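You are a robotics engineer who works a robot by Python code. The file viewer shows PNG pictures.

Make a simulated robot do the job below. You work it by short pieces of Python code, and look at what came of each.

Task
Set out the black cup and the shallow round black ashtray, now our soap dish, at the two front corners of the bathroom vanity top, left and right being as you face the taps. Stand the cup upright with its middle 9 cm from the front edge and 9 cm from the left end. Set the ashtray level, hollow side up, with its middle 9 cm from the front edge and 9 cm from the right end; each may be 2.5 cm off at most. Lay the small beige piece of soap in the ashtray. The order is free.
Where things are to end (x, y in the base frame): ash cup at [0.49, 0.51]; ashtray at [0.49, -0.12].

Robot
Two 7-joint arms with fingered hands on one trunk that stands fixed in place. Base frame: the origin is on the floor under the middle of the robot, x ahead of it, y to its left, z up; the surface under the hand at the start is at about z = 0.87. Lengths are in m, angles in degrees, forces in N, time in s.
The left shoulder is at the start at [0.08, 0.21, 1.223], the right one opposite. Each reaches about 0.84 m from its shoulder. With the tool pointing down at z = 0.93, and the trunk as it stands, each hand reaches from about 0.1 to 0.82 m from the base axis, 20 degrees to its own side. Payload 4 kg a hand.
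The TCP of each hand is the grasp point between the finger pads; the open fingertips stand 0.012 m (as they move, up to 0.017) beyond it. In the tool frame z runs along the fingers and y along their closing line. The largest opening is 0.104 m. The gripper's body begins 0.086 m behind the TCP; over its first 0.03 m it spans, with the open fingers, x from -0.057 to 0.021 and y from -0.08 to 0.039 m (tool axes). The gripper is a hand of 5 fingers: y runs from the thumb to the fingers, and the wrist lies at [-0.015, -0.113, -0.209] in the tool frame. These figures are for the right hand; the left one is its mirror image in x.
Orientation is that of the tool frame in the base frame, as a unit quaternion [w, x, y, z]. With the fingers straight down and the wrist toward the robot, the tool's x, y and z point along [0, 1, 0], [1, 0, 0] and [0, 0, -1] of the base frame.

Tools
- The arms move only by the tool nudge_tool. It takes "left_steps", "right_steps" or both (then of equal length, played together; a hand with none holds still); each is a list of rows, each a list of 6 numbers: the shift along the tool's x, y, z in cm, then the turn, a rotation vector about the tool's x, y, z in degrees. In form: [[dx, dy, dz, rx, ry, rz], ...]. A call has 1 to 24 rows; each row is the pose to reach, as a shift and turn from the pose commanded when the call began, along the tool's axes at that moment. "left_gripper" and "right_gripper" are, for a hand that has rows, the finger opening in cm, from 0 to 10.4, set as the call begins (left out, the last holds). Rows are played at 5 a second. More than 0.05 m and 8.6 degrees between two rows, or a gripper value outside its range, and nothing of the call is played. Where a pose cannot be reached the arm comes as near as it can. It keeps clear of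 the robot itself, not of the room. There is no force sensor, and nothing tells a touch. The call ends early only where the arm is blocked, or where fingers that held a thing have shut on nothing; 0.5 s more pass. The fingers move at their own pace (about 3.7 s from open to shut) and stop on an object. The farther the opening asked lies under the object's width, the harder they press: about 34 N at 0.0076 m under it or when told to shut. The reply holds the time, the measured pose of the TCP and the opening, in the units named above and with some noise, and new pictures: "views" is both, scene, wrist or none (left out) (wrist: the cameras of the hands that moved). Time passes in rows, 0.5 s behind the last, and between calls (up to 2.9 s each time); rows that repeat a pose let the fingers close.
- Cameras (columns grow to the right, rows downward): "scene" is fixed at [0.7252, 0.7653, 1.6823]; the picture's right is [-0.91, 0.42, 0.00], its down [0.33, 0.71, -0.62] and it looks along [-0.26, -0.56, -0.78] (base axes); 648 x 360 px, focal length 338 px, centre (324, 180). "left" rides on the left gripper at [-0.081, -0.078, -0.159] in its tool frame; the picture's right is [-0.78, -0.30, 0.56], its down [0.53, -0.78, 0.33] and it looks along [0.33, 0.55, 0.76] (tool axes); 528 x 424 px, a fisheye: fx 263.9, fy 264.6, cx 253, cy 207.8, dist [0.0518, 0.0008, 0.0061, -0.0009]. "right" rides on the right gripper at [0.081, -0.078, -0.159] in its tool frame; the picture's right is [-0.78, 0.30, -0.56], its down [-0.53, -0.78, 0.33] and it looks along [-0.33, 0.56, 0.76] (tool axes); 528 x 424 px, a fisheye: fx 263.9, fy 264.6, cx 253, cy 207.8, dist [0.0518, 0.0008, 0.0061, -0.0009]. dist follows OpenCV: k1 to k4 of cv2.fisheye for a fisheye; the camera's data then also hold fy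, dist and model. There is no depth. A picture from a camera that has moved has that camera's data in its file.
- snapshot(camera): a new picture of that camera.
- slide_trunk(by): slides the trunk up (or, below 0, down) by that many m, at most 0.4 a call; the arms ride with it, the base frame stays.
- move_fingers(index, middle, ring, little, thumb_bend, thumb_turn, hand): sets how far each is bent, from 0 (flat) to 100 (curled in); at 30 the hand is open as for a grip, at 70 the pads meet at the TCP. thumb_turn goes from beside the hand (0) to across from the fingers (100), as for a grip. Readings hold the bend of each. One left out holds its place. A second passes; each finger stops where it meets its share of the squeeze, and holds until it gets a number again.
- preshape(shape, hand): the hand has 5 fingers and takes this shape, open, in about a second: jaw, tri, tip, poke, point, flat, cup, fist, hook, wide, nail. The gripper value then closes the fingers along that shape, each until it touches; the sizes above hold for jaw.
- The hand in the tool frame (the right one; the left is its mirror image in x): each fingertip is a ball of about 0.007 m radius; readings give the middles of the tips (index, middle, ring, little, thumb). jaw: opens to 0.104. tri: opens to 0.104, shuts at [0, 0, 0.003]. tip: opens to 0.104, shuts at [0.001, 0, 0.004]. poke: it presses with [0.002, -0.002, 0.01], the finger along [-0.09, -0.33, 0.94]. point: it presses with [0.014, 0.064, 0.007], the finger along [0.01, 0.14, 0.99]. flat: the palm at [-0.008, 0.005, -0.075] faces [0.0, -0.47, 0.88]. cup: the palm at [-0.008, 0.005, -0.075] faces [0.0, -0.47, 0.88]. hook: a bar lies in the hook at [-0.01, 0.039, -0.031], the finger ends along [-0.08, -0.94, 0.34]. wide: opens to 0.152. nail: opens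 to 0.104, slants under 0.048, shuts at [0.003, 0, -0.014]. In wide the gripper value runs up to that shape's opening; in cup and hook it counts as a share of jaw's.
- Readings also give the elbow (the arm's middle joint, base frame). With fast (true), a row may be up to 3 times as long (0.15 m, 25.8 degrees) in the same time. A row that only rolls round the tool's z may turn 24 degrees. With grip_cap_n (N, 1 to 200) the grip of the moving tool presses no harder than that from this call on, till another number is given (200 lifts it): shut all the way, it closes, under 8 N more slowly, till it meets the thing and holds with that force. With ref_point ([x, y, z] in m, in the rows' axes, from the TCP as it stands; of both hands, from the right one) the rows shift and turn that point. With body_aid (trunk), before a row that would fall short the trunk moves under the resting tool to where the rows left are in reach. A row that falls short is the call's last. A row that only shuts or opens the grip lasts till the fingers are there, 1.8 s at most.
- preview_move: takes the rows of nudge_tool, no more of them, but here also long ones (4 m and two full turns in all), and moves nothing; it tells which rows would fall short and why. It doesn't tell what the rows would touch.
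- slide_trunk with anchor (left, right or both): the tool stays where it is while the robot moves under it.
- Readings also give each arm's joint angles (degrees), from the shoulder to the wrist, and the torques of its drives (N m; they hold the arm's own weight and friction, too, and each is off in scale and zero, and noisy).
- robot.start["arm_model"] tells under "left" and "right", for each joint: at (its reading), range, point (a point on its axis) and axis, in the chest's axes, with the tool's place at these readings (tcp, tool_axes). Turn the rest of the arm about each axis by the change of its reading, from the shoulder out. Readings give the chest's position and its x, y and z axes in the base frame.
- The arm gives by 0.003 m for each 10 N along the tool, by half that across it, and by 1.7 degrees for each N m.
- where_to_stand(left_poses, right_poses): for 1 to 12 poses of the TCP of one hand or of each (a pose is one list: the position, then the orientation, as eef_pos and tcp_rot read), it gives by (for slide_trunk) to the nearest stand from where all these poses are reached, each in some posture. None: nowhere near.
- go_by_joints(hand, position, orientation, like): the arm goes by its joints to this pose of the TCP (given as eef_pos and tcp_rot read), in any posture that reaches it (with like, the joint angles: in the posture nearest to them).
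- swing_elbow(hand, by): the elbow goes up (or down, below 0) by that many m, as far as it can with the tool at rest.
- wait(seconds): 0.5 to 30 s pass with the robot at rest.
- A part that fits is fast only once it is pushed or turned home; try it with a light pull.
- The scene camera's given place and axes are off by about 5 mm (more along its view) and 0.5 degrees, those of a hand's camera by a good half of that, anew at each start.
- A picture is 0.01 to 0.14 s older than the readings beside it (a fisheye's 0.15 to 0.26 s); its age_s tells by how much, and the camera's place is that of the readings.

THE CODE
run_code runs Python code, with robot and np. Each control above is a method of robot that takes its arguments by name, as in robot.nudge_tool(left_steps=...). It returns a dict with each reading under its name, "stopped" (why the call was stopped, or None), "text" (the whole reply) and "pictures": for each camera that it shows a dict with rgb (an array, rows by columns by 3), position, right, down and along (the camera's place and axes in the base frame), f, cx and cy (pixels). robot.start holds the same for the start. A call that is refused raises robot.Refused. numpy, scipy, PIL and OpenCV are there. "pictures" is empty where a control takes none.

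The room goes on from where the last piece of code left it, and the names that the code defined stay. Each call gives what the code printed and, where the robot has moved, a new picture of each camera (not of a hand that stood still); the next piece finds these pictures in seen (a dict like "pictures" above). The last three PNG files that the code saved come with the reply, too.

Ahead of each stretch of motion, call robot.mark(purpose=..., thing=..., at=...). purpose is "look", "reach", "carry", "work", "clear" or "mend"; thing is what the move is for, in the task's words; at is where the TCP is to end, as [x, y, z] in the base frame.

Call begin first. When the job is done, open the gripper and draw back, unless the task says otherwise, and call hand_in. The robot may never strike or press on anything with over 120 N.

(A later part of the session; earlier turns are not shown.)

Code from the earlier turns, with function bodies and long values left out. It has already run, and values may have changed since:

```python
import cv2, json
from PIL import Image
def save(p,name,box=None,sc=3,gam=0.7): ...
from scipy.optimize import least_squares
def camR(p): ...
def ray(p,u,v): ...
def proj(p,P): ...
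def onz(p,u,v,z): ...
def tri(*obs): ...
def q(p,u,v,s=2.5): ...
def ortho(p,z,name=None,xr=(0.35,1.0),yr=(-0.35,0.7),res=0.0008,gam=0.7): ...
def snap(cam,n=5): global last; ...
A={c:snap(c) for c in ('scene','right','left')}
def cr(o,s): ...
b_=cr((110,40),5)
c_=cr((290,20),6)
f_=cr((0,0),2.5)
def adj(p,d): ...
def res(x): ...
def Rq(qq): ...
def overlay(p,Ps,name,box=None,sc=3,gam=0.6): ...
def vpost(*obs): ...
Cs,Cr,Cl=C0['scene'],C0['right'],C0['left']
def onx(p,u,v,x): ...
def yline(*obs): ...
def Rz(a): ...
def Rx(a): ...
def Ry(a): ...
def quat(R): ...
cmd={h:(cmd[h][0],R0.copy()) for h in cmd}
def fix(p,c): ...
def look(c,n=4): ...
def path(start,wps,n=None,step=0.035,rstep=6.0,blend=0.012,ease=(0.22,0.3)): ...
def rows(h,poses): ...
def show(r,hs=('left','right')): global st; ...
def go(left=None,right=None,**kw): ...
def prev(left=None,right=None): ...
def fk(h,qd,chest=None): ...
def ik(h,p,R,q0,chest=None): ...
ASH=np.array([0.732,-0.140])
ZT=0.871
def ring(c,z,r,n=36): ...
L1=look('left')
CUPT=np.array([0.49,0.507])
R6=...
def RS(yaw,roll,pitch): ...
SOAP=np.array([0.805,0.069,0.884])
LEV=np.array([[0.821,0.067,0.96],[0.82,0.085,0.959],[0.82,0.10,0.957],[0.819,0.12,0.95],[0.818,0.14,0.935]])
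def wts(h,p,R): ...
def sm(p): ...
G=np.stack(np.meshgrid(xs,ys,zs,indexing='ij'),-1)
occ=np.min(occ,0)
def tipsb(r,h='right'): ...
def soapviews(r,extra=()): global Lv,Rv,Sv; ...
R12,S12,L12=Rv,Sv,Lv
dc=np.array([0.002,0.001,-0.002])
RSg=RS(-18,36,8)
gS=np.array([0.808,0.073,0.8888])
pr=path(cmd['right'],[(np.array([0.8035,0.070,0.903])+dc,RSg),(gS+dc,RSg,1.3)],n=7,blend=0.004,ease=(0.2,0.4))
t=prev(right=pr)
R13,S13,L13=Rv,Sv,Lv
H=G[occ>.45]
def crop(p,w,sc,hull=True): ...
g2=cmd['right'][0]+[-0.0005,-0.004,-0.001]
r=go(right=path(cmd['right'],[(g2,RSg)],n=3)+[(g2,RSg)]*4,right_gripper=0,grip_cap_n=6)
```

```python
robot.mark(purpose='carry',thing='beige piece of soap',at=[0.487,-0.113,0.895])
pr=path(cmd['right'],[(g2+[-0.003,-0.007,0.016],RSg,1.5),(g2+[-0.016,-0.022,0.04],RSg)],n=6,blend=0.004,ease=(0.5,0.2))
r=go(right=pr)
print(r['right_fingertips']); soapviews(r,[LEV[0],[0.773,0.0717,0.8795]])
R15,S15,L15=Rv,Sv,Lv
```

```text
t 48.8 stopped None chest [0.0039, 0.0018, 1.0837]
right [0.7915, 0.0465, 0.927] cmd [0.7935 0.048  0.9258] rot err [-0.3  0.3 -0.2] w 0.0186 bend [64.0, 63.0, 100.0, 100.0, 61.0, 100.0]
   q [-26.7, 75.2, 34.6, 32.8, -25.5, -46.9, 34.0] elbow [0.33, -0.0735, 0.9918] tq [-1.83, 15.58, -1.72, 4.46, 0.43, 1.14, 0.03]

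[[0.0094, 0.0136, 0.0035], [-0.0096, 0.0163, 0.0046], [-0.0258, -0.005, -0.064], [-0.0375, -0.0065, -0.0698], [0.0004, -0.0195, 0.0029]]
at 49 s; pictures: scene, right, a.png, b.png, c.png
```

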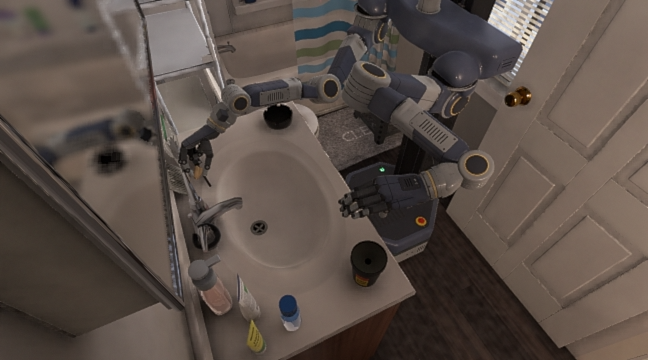

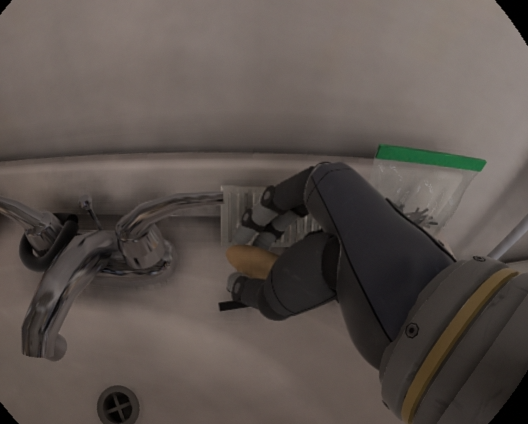

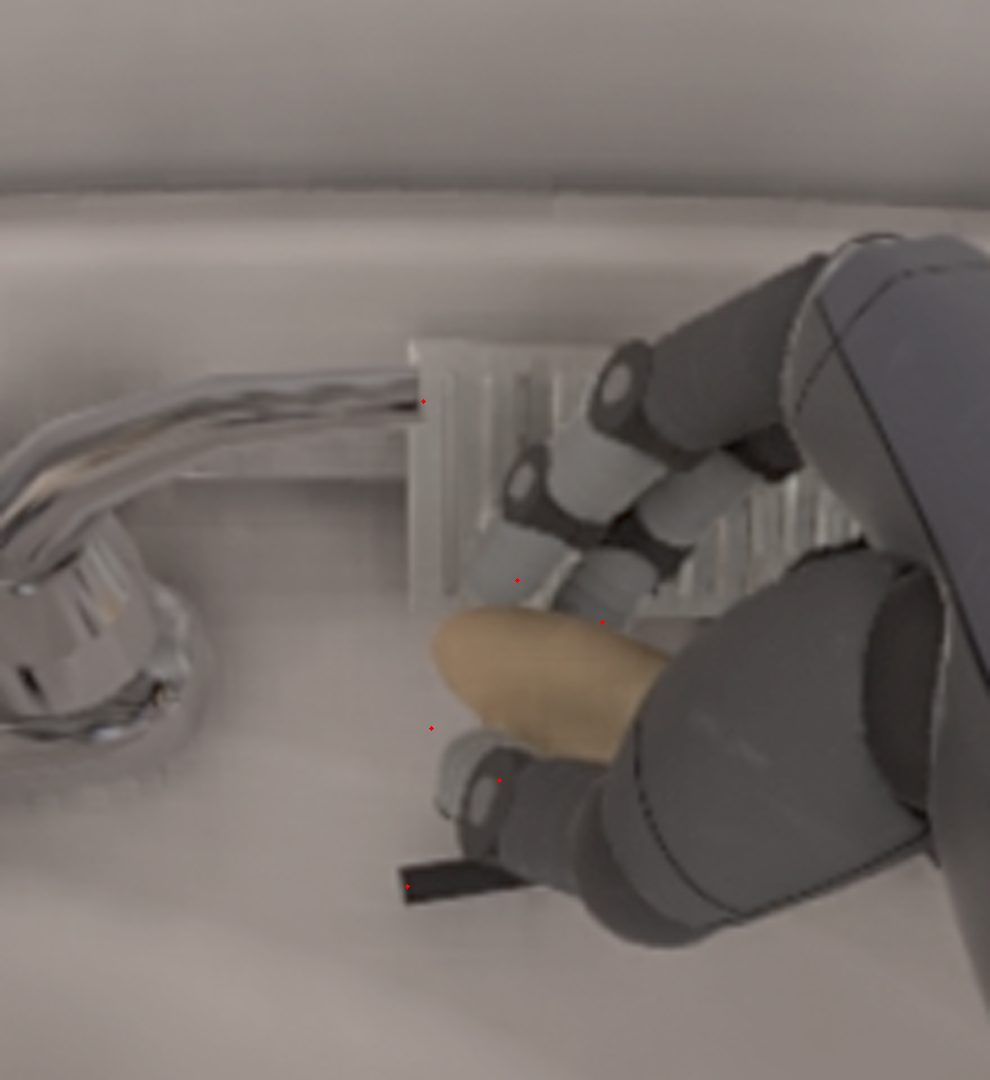

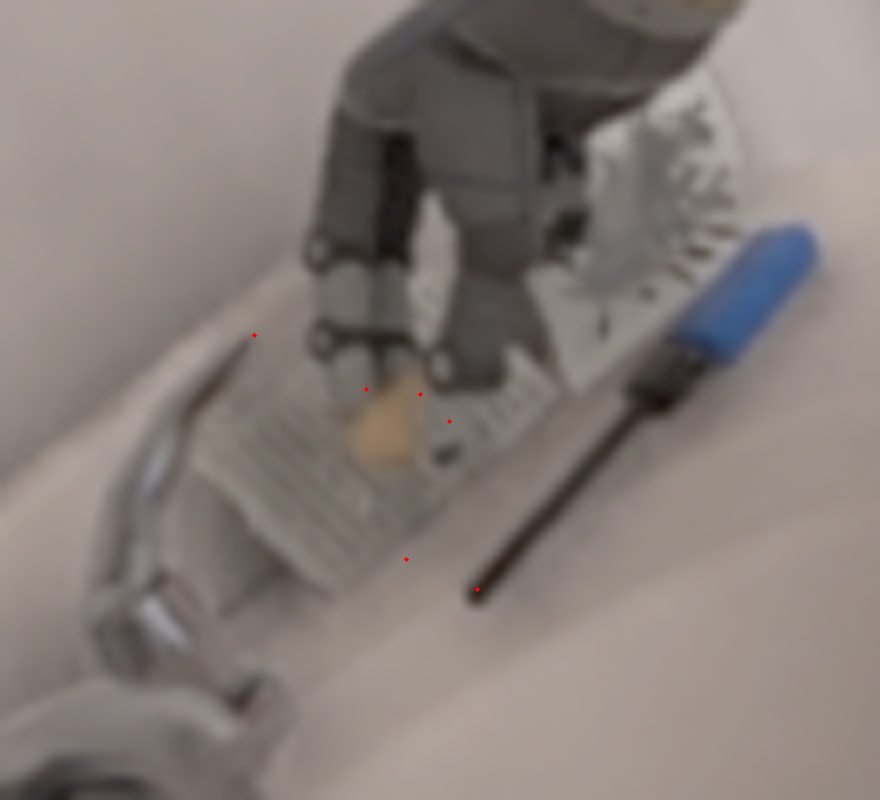

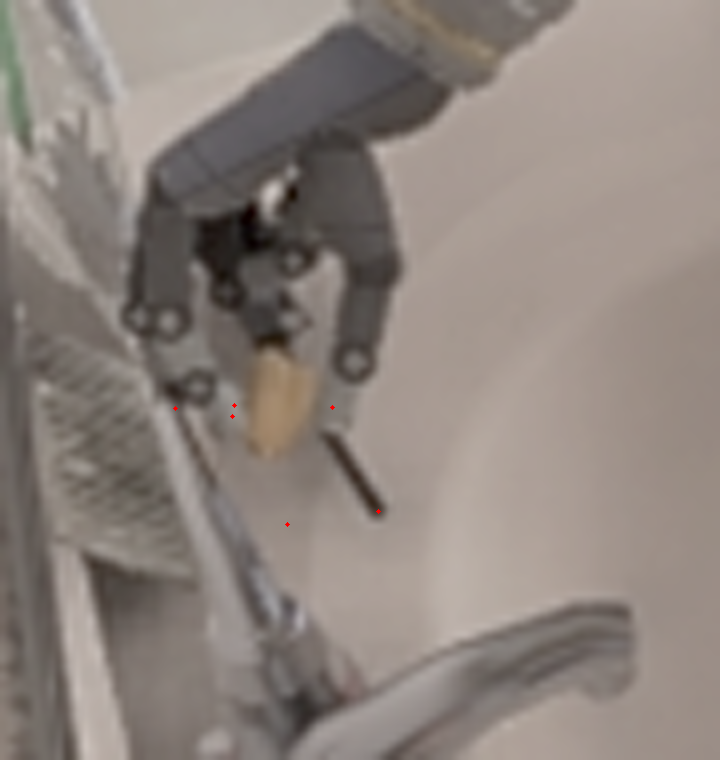

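```python
# floor of the ashtray from the earlier views
k3=cr((60,100),3); k35=cr((150,120),3.5)
fo=[(Cl,c_(*x)) for x in [(700,283),(760,250),(830,239),(900,248)]]+[(Cr,b_(*x)) for x in [(500,520),(560,535),(620,580),(645,630)]]+[(R6,k3(*x)) for x in [(520,390),(570,450),(588,520),(570,600)]]+[(L1,k35(*x)) for x in [(262,430),(285,350),(340,306)]]
s=least_squares(lambda g:[np.hypot(*(onz(p,*uv,g[0])[:2]-ASH))-g[1] for p,uv in fo],[0.876,0.044]); print('floor',s.x,np.abs(s.fun).max())
u,v=proj(S12,SOAP)[0].astype(int); ks=cr((u-35,v-65),8); kr=cr((130,110),4.5)
Pk,e=tri((R12,*kr(810,548)),(S12,*ks(231,302))); print('ring PIP',(Pk-[0.7864,0.052,0.9243])@RS(-20,36,8),e)
u,v=proj(L15,SOAP)[0].astype(int); kl=cr((u-50,v-70),8)
Pt,e=tri((R15,*kr(434,645)),(S15,*ks(264,457)),(L15,*kl(360,452))); pt=(Pt-r['right_eef_pos'])@RSg; print('soap left tip',Pt-r['right_eef_pos'],pt,e)
ASH2=np.array([0.486,-0.115])
overlay(S15,ring(ASH2,.906,.0503)+ring(ASH2,.873,.044),'a.png',(245,90,315,145),10)
RSp=RS(-20,18,8); pS=np.r_[ASH2+RSp[:2,0]*0.006,0.897]
for n,p in dict(ringpip=(Pk-[0.7864,0.052,0.9243])@RS(-20,36,8)+[-.008,0,0],little=[-.043,0.003,-.043],tip=pt,thumb=[0,-.0195,.003],mid=[-.0096,.016,.0046]).items():
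    w=pS+RSp@p; print(n,w,np.hypot(*(w[:2]-ASH2)).round(3))
pr=path(cmd['right'],[(np.array([0.75,0.01,0.95]),RSg),(pS+[0.03,0.012,0.055],RSp),(pS+[0,0,0.035],RSp)],ease=(0.3,0.3))
t=prev(right=pr+[(pS,RSp)]); qq=np.array(r['right_joint angles'])
for b in pr+[(pS,RSp)]:
    qq,e=ik('right',*b,qq); print(b[0],qq.round(),fk('right',qq)[2][3])
```

```text
floor [0.8785 0.0454] 0.0023685679199407783
ring PIP [-0.0235  0.0254 -0.0343] [[-0.0, -0.0], [0.0, -0.0]]
soap left tip [ 0.0101  0.0196 -0.0066] [0.0135 0.0026 0.0185] [[-0.3, -0.7], [0.1, 0.2], [0.3, -0.2]]
ringpip [ 0.4945 -0.1552  0.9232] 0.041
little [ 0.4684 -0.1602  0.9248] 0.048
tip [ 0.4983 -0.0937  0.8841] 0.025
thumb [ 0.4703 -0.1022  0.8915] 0.02
mid [ 0.5009 -0.1226  0.892 ] 0.017
every row is in reach
right fingertips at the last pose, as now bent (base frame): [[0.501, -0.106, 0.9], [0.498, -0.123, 0.894], [0.458, -0.147, 0.952], [0.453, -0.159, 0.952], [0.467, -0.103, 0.893]]
[0.7891 0.0441 0.9283] [-26.  75.  35.  33. -25. -47.  33.] [ 0.331  -0.0708  0.9904]
[0.78   0.0362 0.9333] [-28.  73.  35.  39. -23. -50.  31.] [ 0.3253 -0.0669  0.9815]
[0.7662 0.0242 0.9409] [-29.  71.  36.  46. -22. -55.  28.] [ 0.3179 -0.0627  0.9706]
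[0.7465 0.0093 0.9487] [-31.  68.  37.  55. -20. -60.  26.] [ 0.3086 -0.0585  0.9576]
[ 0.7179 -0.0049  0.9503] [-33.  65.  36.  65. -21. -66.  24.] [ 0.295  -0.053   0.9416]
[ 0.6879 -0.0188  0.9505] [-36.  62.  36.  74. -22. -72.  23.] [ 0.2815 -0.0494  0.9266]
[ 0.6578 -0.0327  0.9508] [-38.  59.  36.  82. -23. -77.  21.] [ 0.2691 -0.0477  0.9135]
[ 0.6278 -0.0466  0.9511] [-39.  56.  35.  89. -25. -83.  20.] [ 0.2576 -0.0474  0.9019]
[ 0.5978 -0.0605  0.9513] [-41.  53.  35.  97. -26. -88.  18.] [ 0.2472 -0.0482  0.8916]
[ 0.5678 -0.0744  0.9516] [-42.  51.  34. 103. -28. -93.  16.] [ 0.2377 -0.0499  0.8824]
[ 0.5386 -0.0879  0.9518] [-43.  49.  33. 109. -30. -97.  14.] [ 0.2294 -0.0523  0.8745]
[ 0.5158 -0.0981  0.9486] [ -44.   47.   33.  114.  -31. -100.   13.] [ 0.2212 -0.0556  0.8665]
[ 0.5006 -0.1044  0.9405] [ -45.   44.   34.  118.  -30. -101.   13.] [ 0.2104 -0.061   0.8563]
[ 0.4913 -0.1081  0.9344] [ -46.   42.   35.  120.  -29. -102.   13.] [ 0.2026 -0.0653  0.8493]
[ 0.4877 -0.1095  0.932 ] [ -46.   41.   35.  121.  -29. -102.   13.] [ 0.1994 -0.0671  0.8466]
[ 0.4877 -0.1095  0.897 ] [-49.  33.  38. 121. -25. -96.  17.] [ 0.17   -0.0875  0.8236]
at 49 s; pictures: scene, a.png
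```

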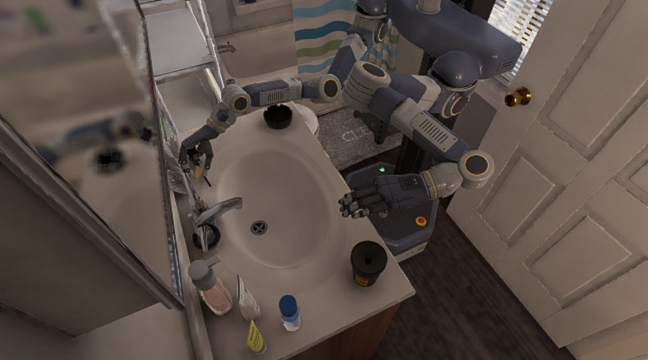

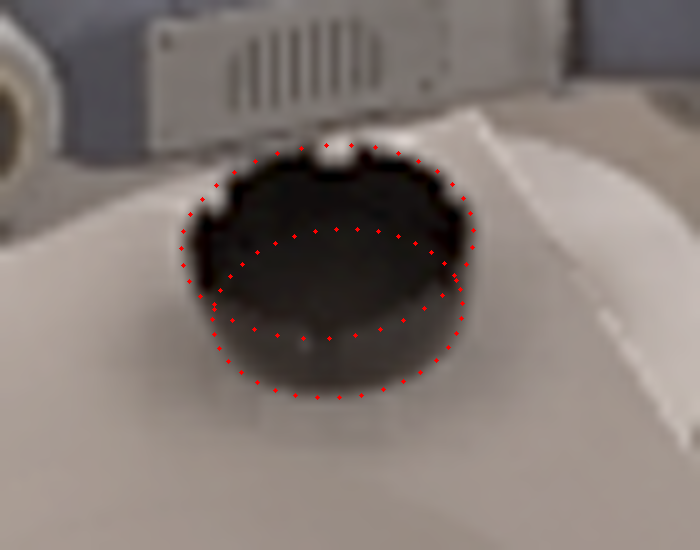

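```python
RSp=RS(-20,20,8); pS=np.r_[ASH2+RSp[:2,0]*0.005-RSp[:2,1]*0.0015,0.896]+[0.003,0.0005,-0.002]
pr=path(cmd['right'],[(np.array([0.75,0.01,0.95]),RSg),(pS+[0.03,0.012,0.055],RSp),(pS+[0,0,0.035],RSp,1.2),(pS,RSp,2.0)],ease=(0.25,0.3))
print(len(pr))
r=go(right=pr); print(tipsb(r))
R16=look('right'); S16=look('scene')
overlay(R16,ring(ASH2,.906,.0503),'a.png',(130,130,380,380),4,0.5)
overlay(S16,ring(ASH2,.906,.0503),'b.png',(235,65,325,145),9,0.5)
```

```text
17
t 52.3 stopped None chest [0.0033, 0.0004, 1.0832]
right [0.4857, -0.1112, 0.8968] cmd [ 0.489  -0.1095  0.894 ] rot err [-0.1  0.3  0.1] w 0.0185 bend [64.0, 63.0, 100.0, 100.0, 61.0, 100.0]
   q [-50.3, 33.0, 41.4, 122.5, -22.9, -95.4, 16.0] elbow [0.1692, -0.0877, 0.8233] tq [-2.2, 7.46, -2.25, 2.71, 0.48, 1.09, 0.0]

[[ 0.5018 -0.1064  0.8985]
 [ 0.4992 -0.1231  0.8926]
 [ 0.4588 -0.1504  0.9471]
 [ 0.4528 -0.162   0.9484]
 [ 0.4683 -0.1024  0.8914]]
at 52 s; pictures: scene, right, a.png, b.png
```

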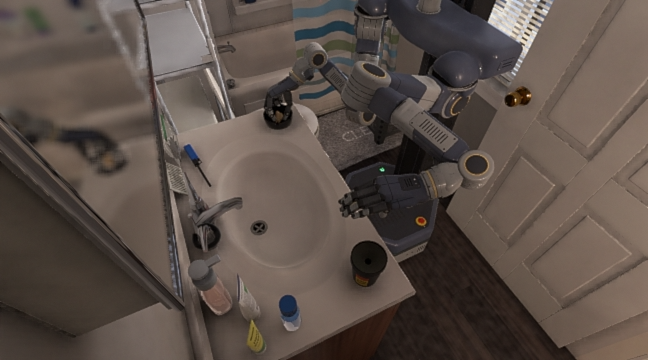

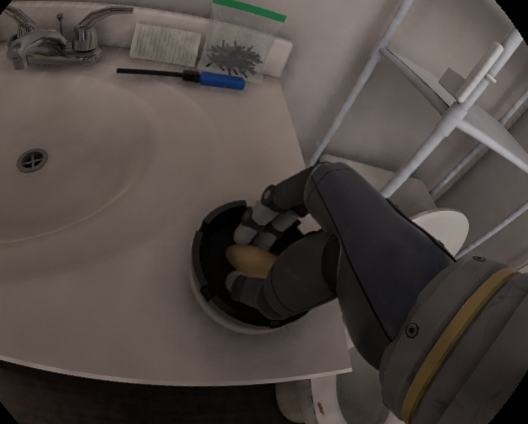

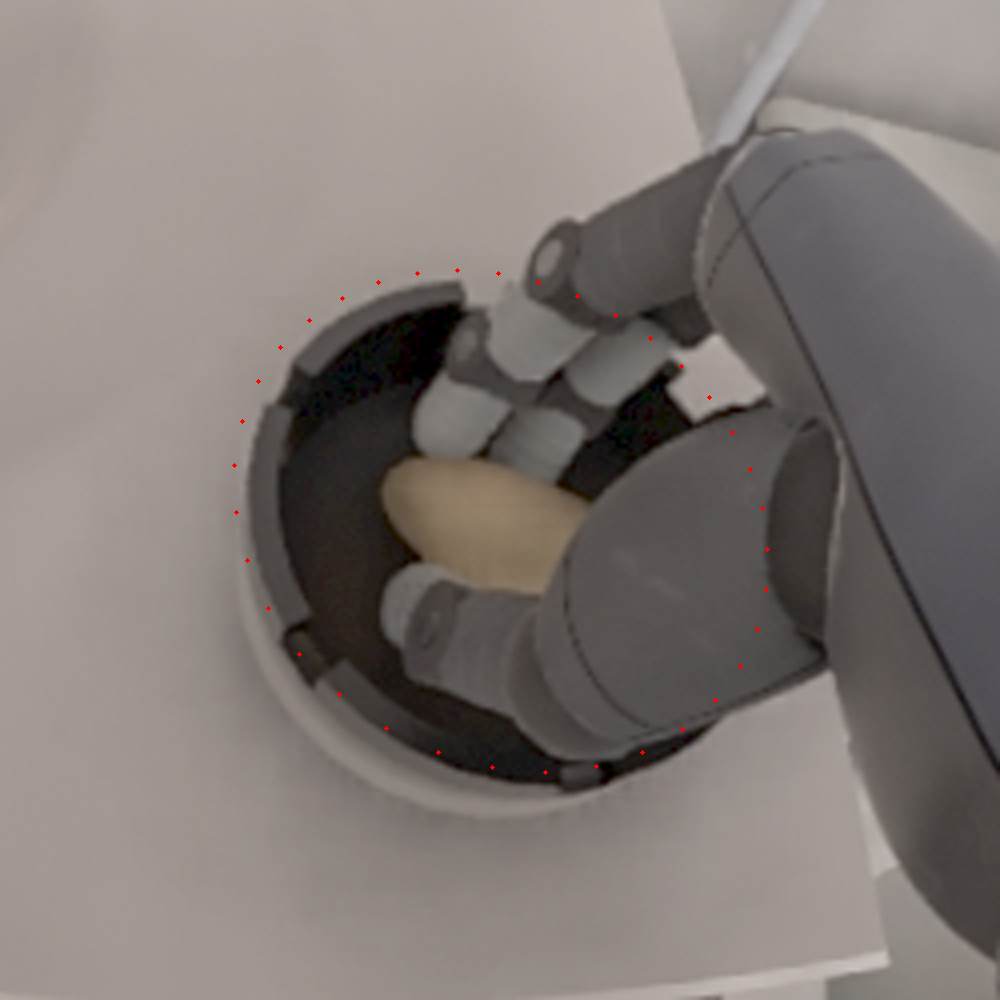

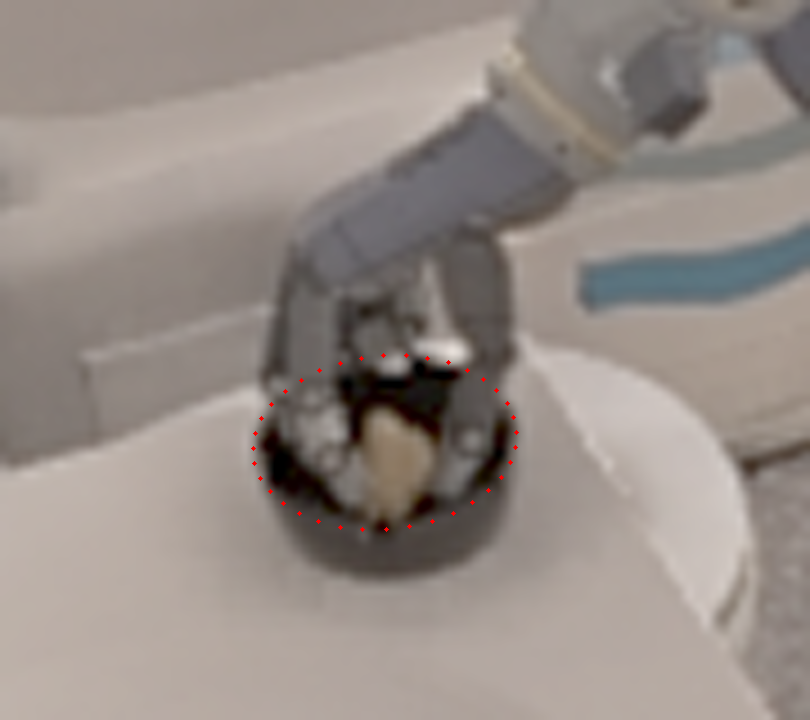

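```python
endp=pS+[-0.02,-0.02,0.115]
robot.mark(purpose='clear',thing='beige piece of soap',at=endp.tolist())
p2=pS+[0,0,-0.002]
r=go(right=[(p2,RSp)]*2,right_gripper=3.3); print(r['right_fingertips'])
R17=look('right',2); save(R17,'c.png',(130,130,380,380),3,0.5)
pr=path(cmd['right'],[(pS+[0,-0.003,0.045],RSp,1.6),(endp,RS(-20,22,14))],ease=(0.4,0.3))
t=prev(right=pr)
if r['right_grip_width']>0.028 and 'every row is in reach' in t['text']:
    r=go(right=pr)
    R18=look('right'); S18=look('scene',6)
    overlay(R18,ring(ASH2,.906,.0503),'a.png',(100,130,380,400),3.5,0.5)
    Image.fromarray(np.vstack([cv2.resize(p['rgb'][80:360,140:430],None,fx=2.6,fy=2.6,interpolation=cv2.INTER_CUBIC).transpose(1,0,2) for p in (A['scene'],S18)]).transpose(1,0,2)).save('b.png')
```

```text
t 53.2 stopped None chest [0.0033, 0.0005, 1.0832]
right [0.4859, -0.1116, 0.8944] cmd [ 0.489  -0.1095  0.892 ] rot err [-0.1  0.3  0.1] w 0.0283 bend [59.0, 58.0, 100.0, 100.0, 57.0, 100.0]
   q [-50.6, 32.4, 41.6, 122.6, -22.7, -95.0, 16.4] elbow [0.1637, -0.0889, 0.8208] tq [-1.84, 6.85, -1.87, 2.88, 0.49, 1.04, -0.01]

[[0.0084, 0.021, 0.0037], [-0.0086, 0.0219, 0.005], [-0.0244, -0.005, -0.0647], [-0.0364, -0.0065, -0.0693], [0.0008, -0.0256, 0.0026]]
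every row is in reach
right fingertips at the last pose, as now bent (base frame): [[0.489, -0.128, 1.015], [0.486, -0.144, 1.009], [0.434, -0.169, 1.058], [0.429, -0.181, 1.058], [0.444, -0.12, 1.002]]
t 55.2 stopped None chest [0.0034, 0.0005, 1.0832]
right [0.4651, -0.1308, 1.0118] cmd [ 0.469  -0.1295  1.009 ] rot err [-0.1  0.1 -0.2] w 0.031 bend [57.0, 57.0, 95.0, 96.0, 58.0, 100.0]
   q [-45.0, 55.8, 33.8, 128.3, -35.8, -110.3, -0.1] elbow [0.2389, -0.0334, 0.9006] tq [-1.48, 8.03, -2.2, 0.77, 0.81, 1.18, 0.08]
at 55 s; pictures: scene, right, c.png, a.png, b.png
```

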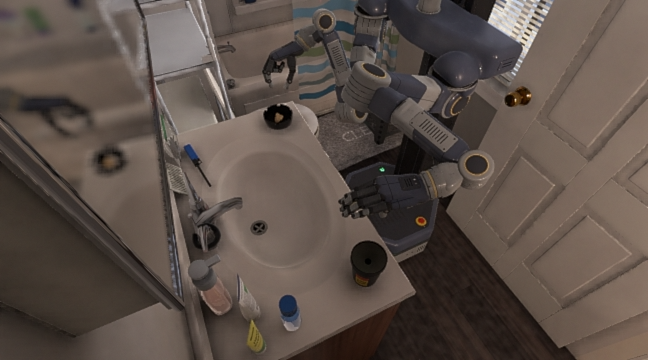

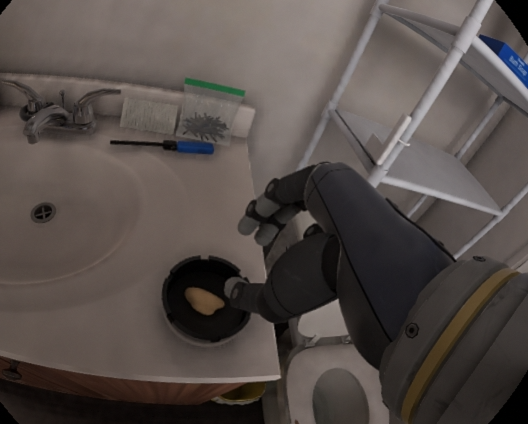

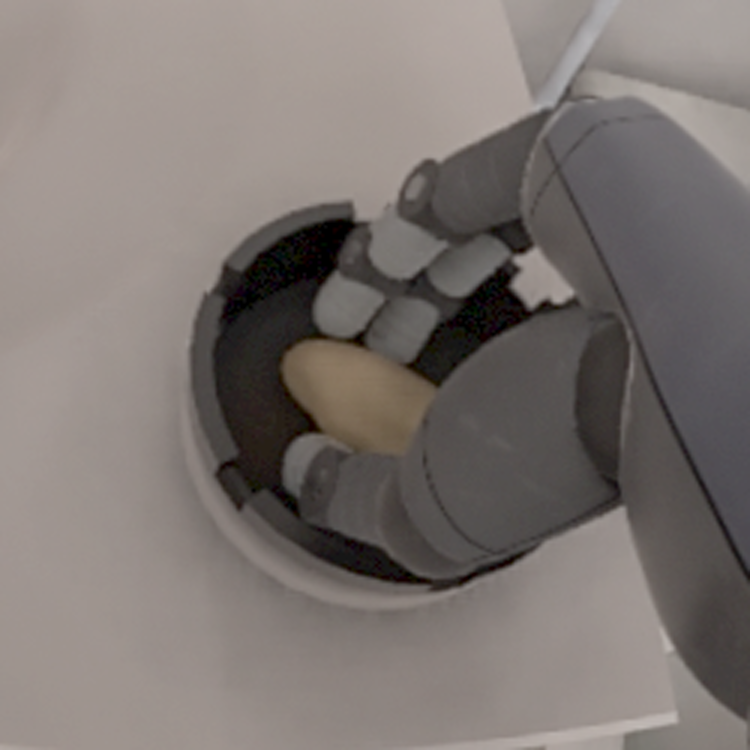

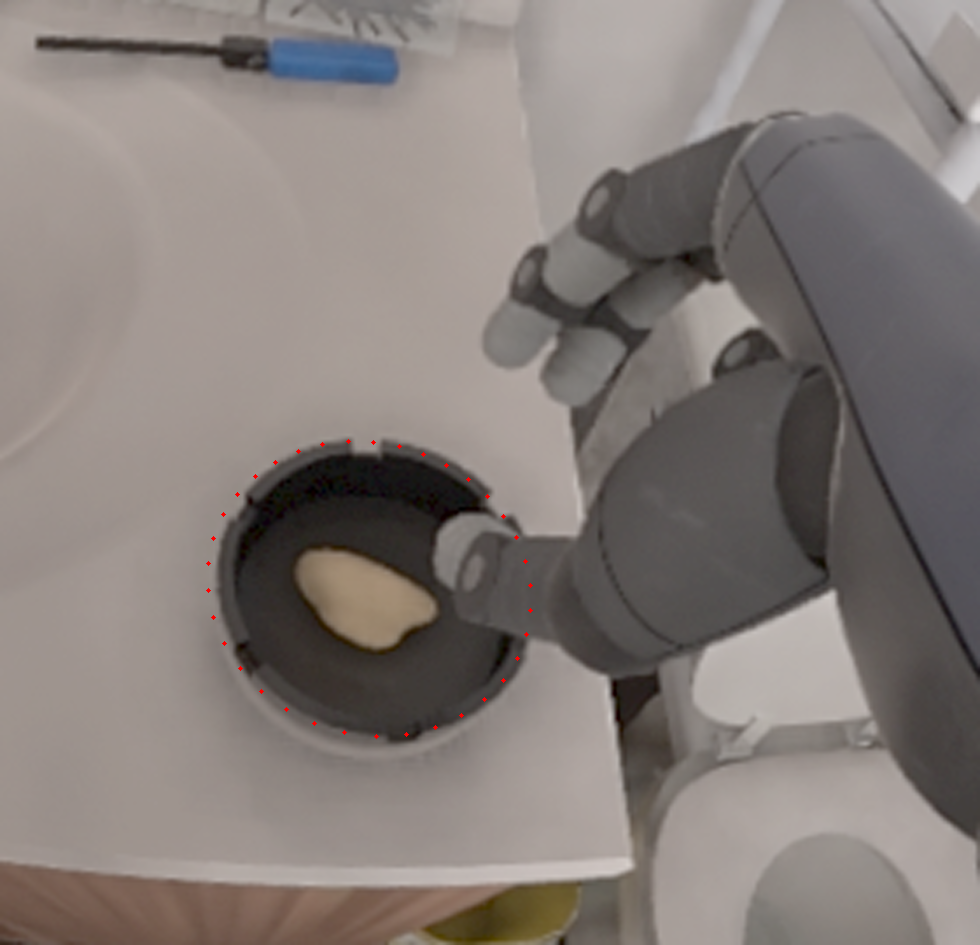

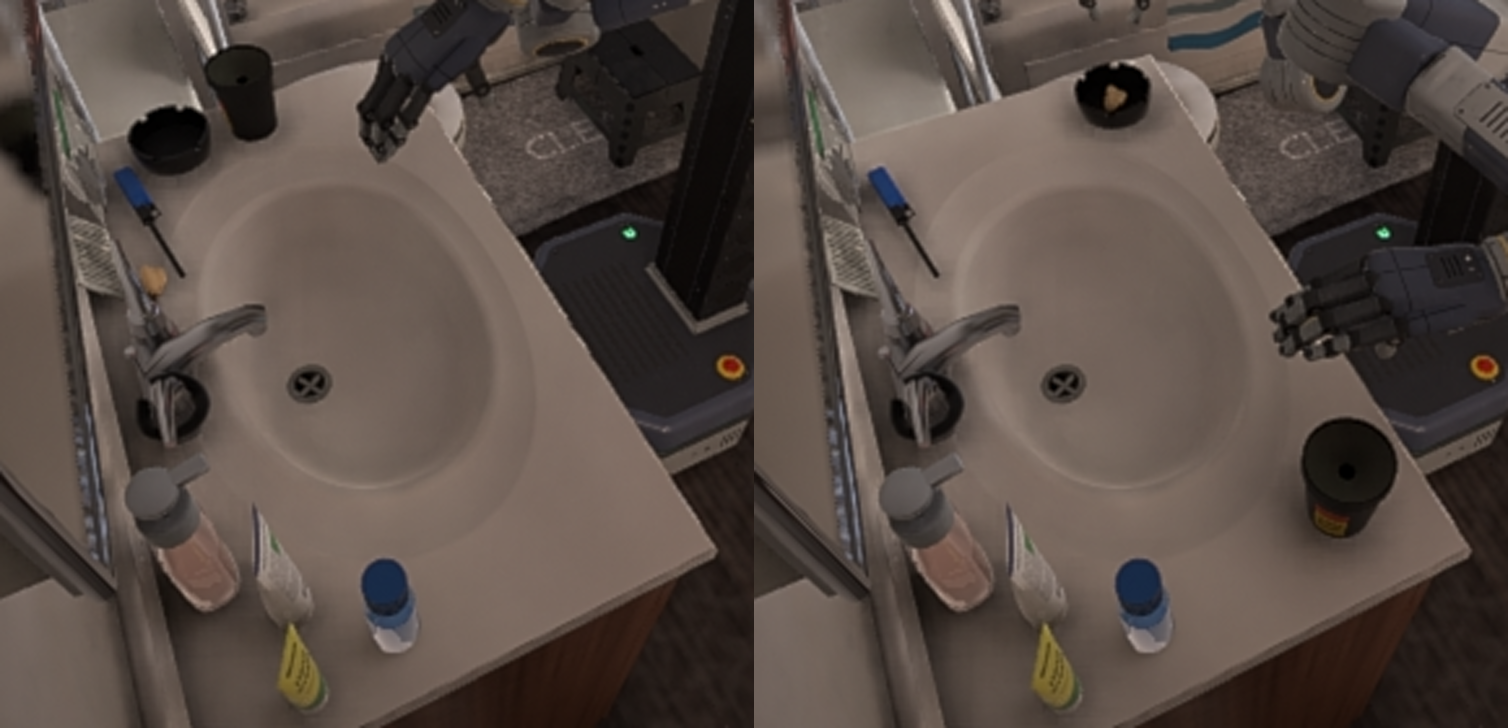

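```python
e2=cmd['right'][0]+[-0.02,-0.045,0.015]
pr=path(cmd['right'],[(e2,RS(-20,22,16))],n=10)
t=prev(right=pr)
if 'every row is in reach' in t['text']:
    robot.mark(purpose='clear',thing='black ashtray',at=e2.tolist())
    r=go(right=pr,right_gripper=10.4)
k=cr((100,130),3.5)
rim=np.array([onz(R18,*k(*x),.906)[:2] for x in [(320,446),(420,452),(470,478),(270,475),(217,570),(230,640),(300,712),(370,737),(470,712),(515,665)]])
s=least_squares(lambda g:np.linalg.norm(rim-g[:2],axis=1)-g[2],[.486,-.115,.05]); cnr=onz(R18,*k(631,858),ZT)
print('ashtray',s.x,'from front/right',s.x[:2]-cnr[:2])
Sf=look('scene',6)
hole=onz(Sf,140+(1347-754+.5)/2.6-.5,80+471.5/2.6-.5,0.9486); print('cup',hole,'from front/left',hole[:2]-onz(Sf,*f_(1039,730),ZT)[:2])
overlay(Sf,ring(CUPT,.9714,.0411)+ring(CUPT,.872,.031)+ring(s.x,.906,.05),'a.png',(160,40,440,330),3.5)
```

```text
every row is in reach
right fingertips at the last pose, as now bent (base frame): [[0.47, -0.174, 1.032], [0.468, -0.189, 1.026], [0.414, -0.21, 1.064], [0.408, -0.223, 1.065], [0.425, -0.166, 1.016]]
t 57.6 stopped None chest [0.0022, 0.0026, 1.0821]
right [0.4461, -0.1757, 1.027] cmd [ 0.449  -0.1745  1.024 ] rot err [-0.3  0.1  0. ] w 0.1003 bend [32.0, 30.0, 95.0, 96.0, 33.0, 97.0]
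   q [-49.9, 71.4, 47.1, 132.8, -45.6, -107.5, -23.7] elbow [0.251, 0.0125, 0.9734] tq [-1.58, 8.51, -3.54, 0.26, 1.0, 0.78, 0.0]

ashtray [ 0.4859 -0.117   0.0498] from front/right [0.0827 0.0842]
cup [0.4904 0.5068 0.9486] from front/left [ 0.089  -0.0915]
at 58 s; pictures: scene, right, a.png
```

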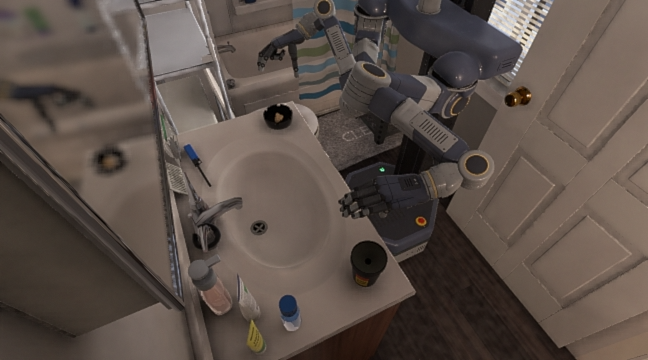

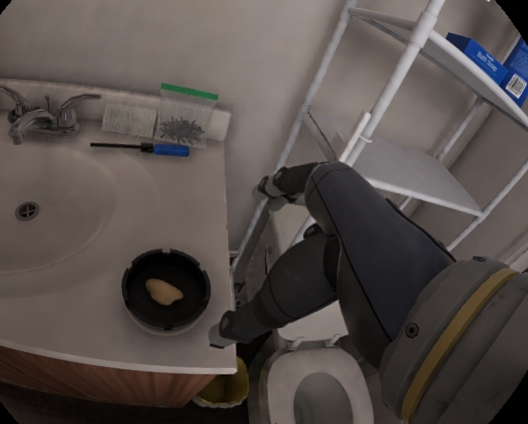

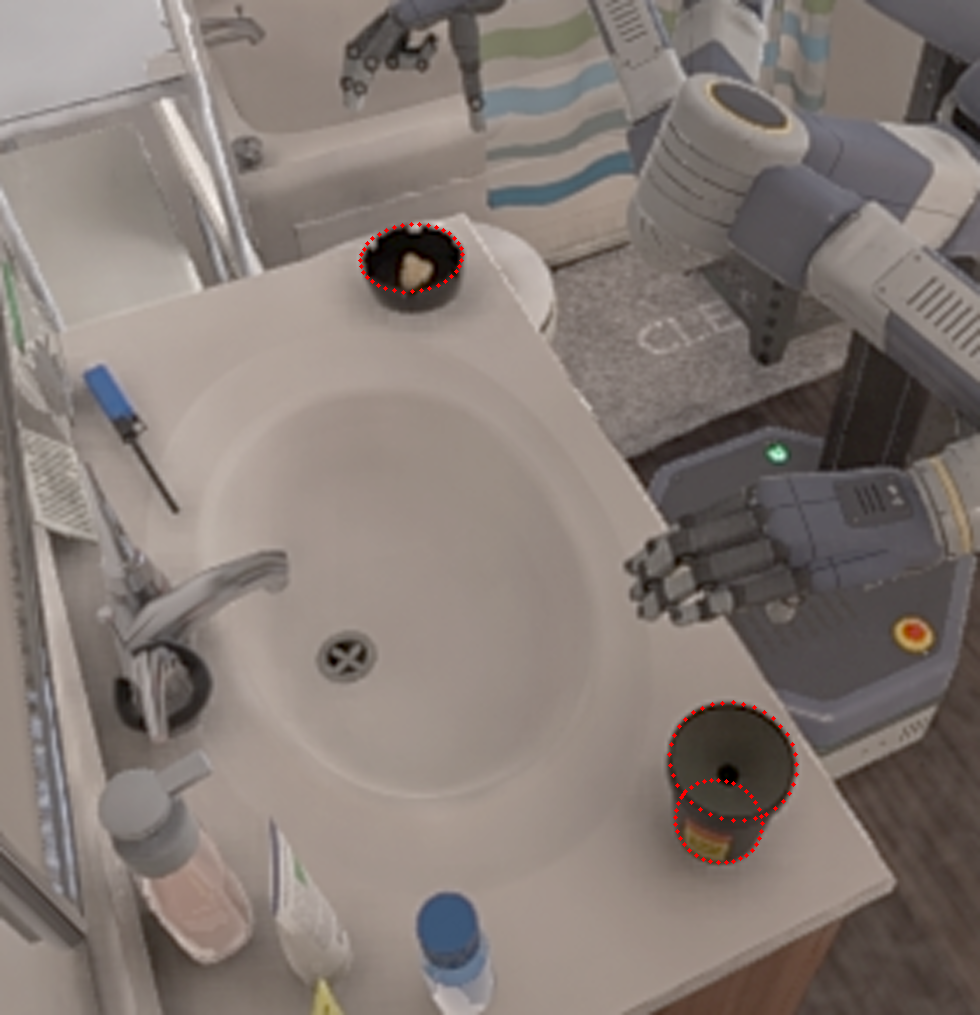

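Request:
hand_in()

```text
Handed in.
```

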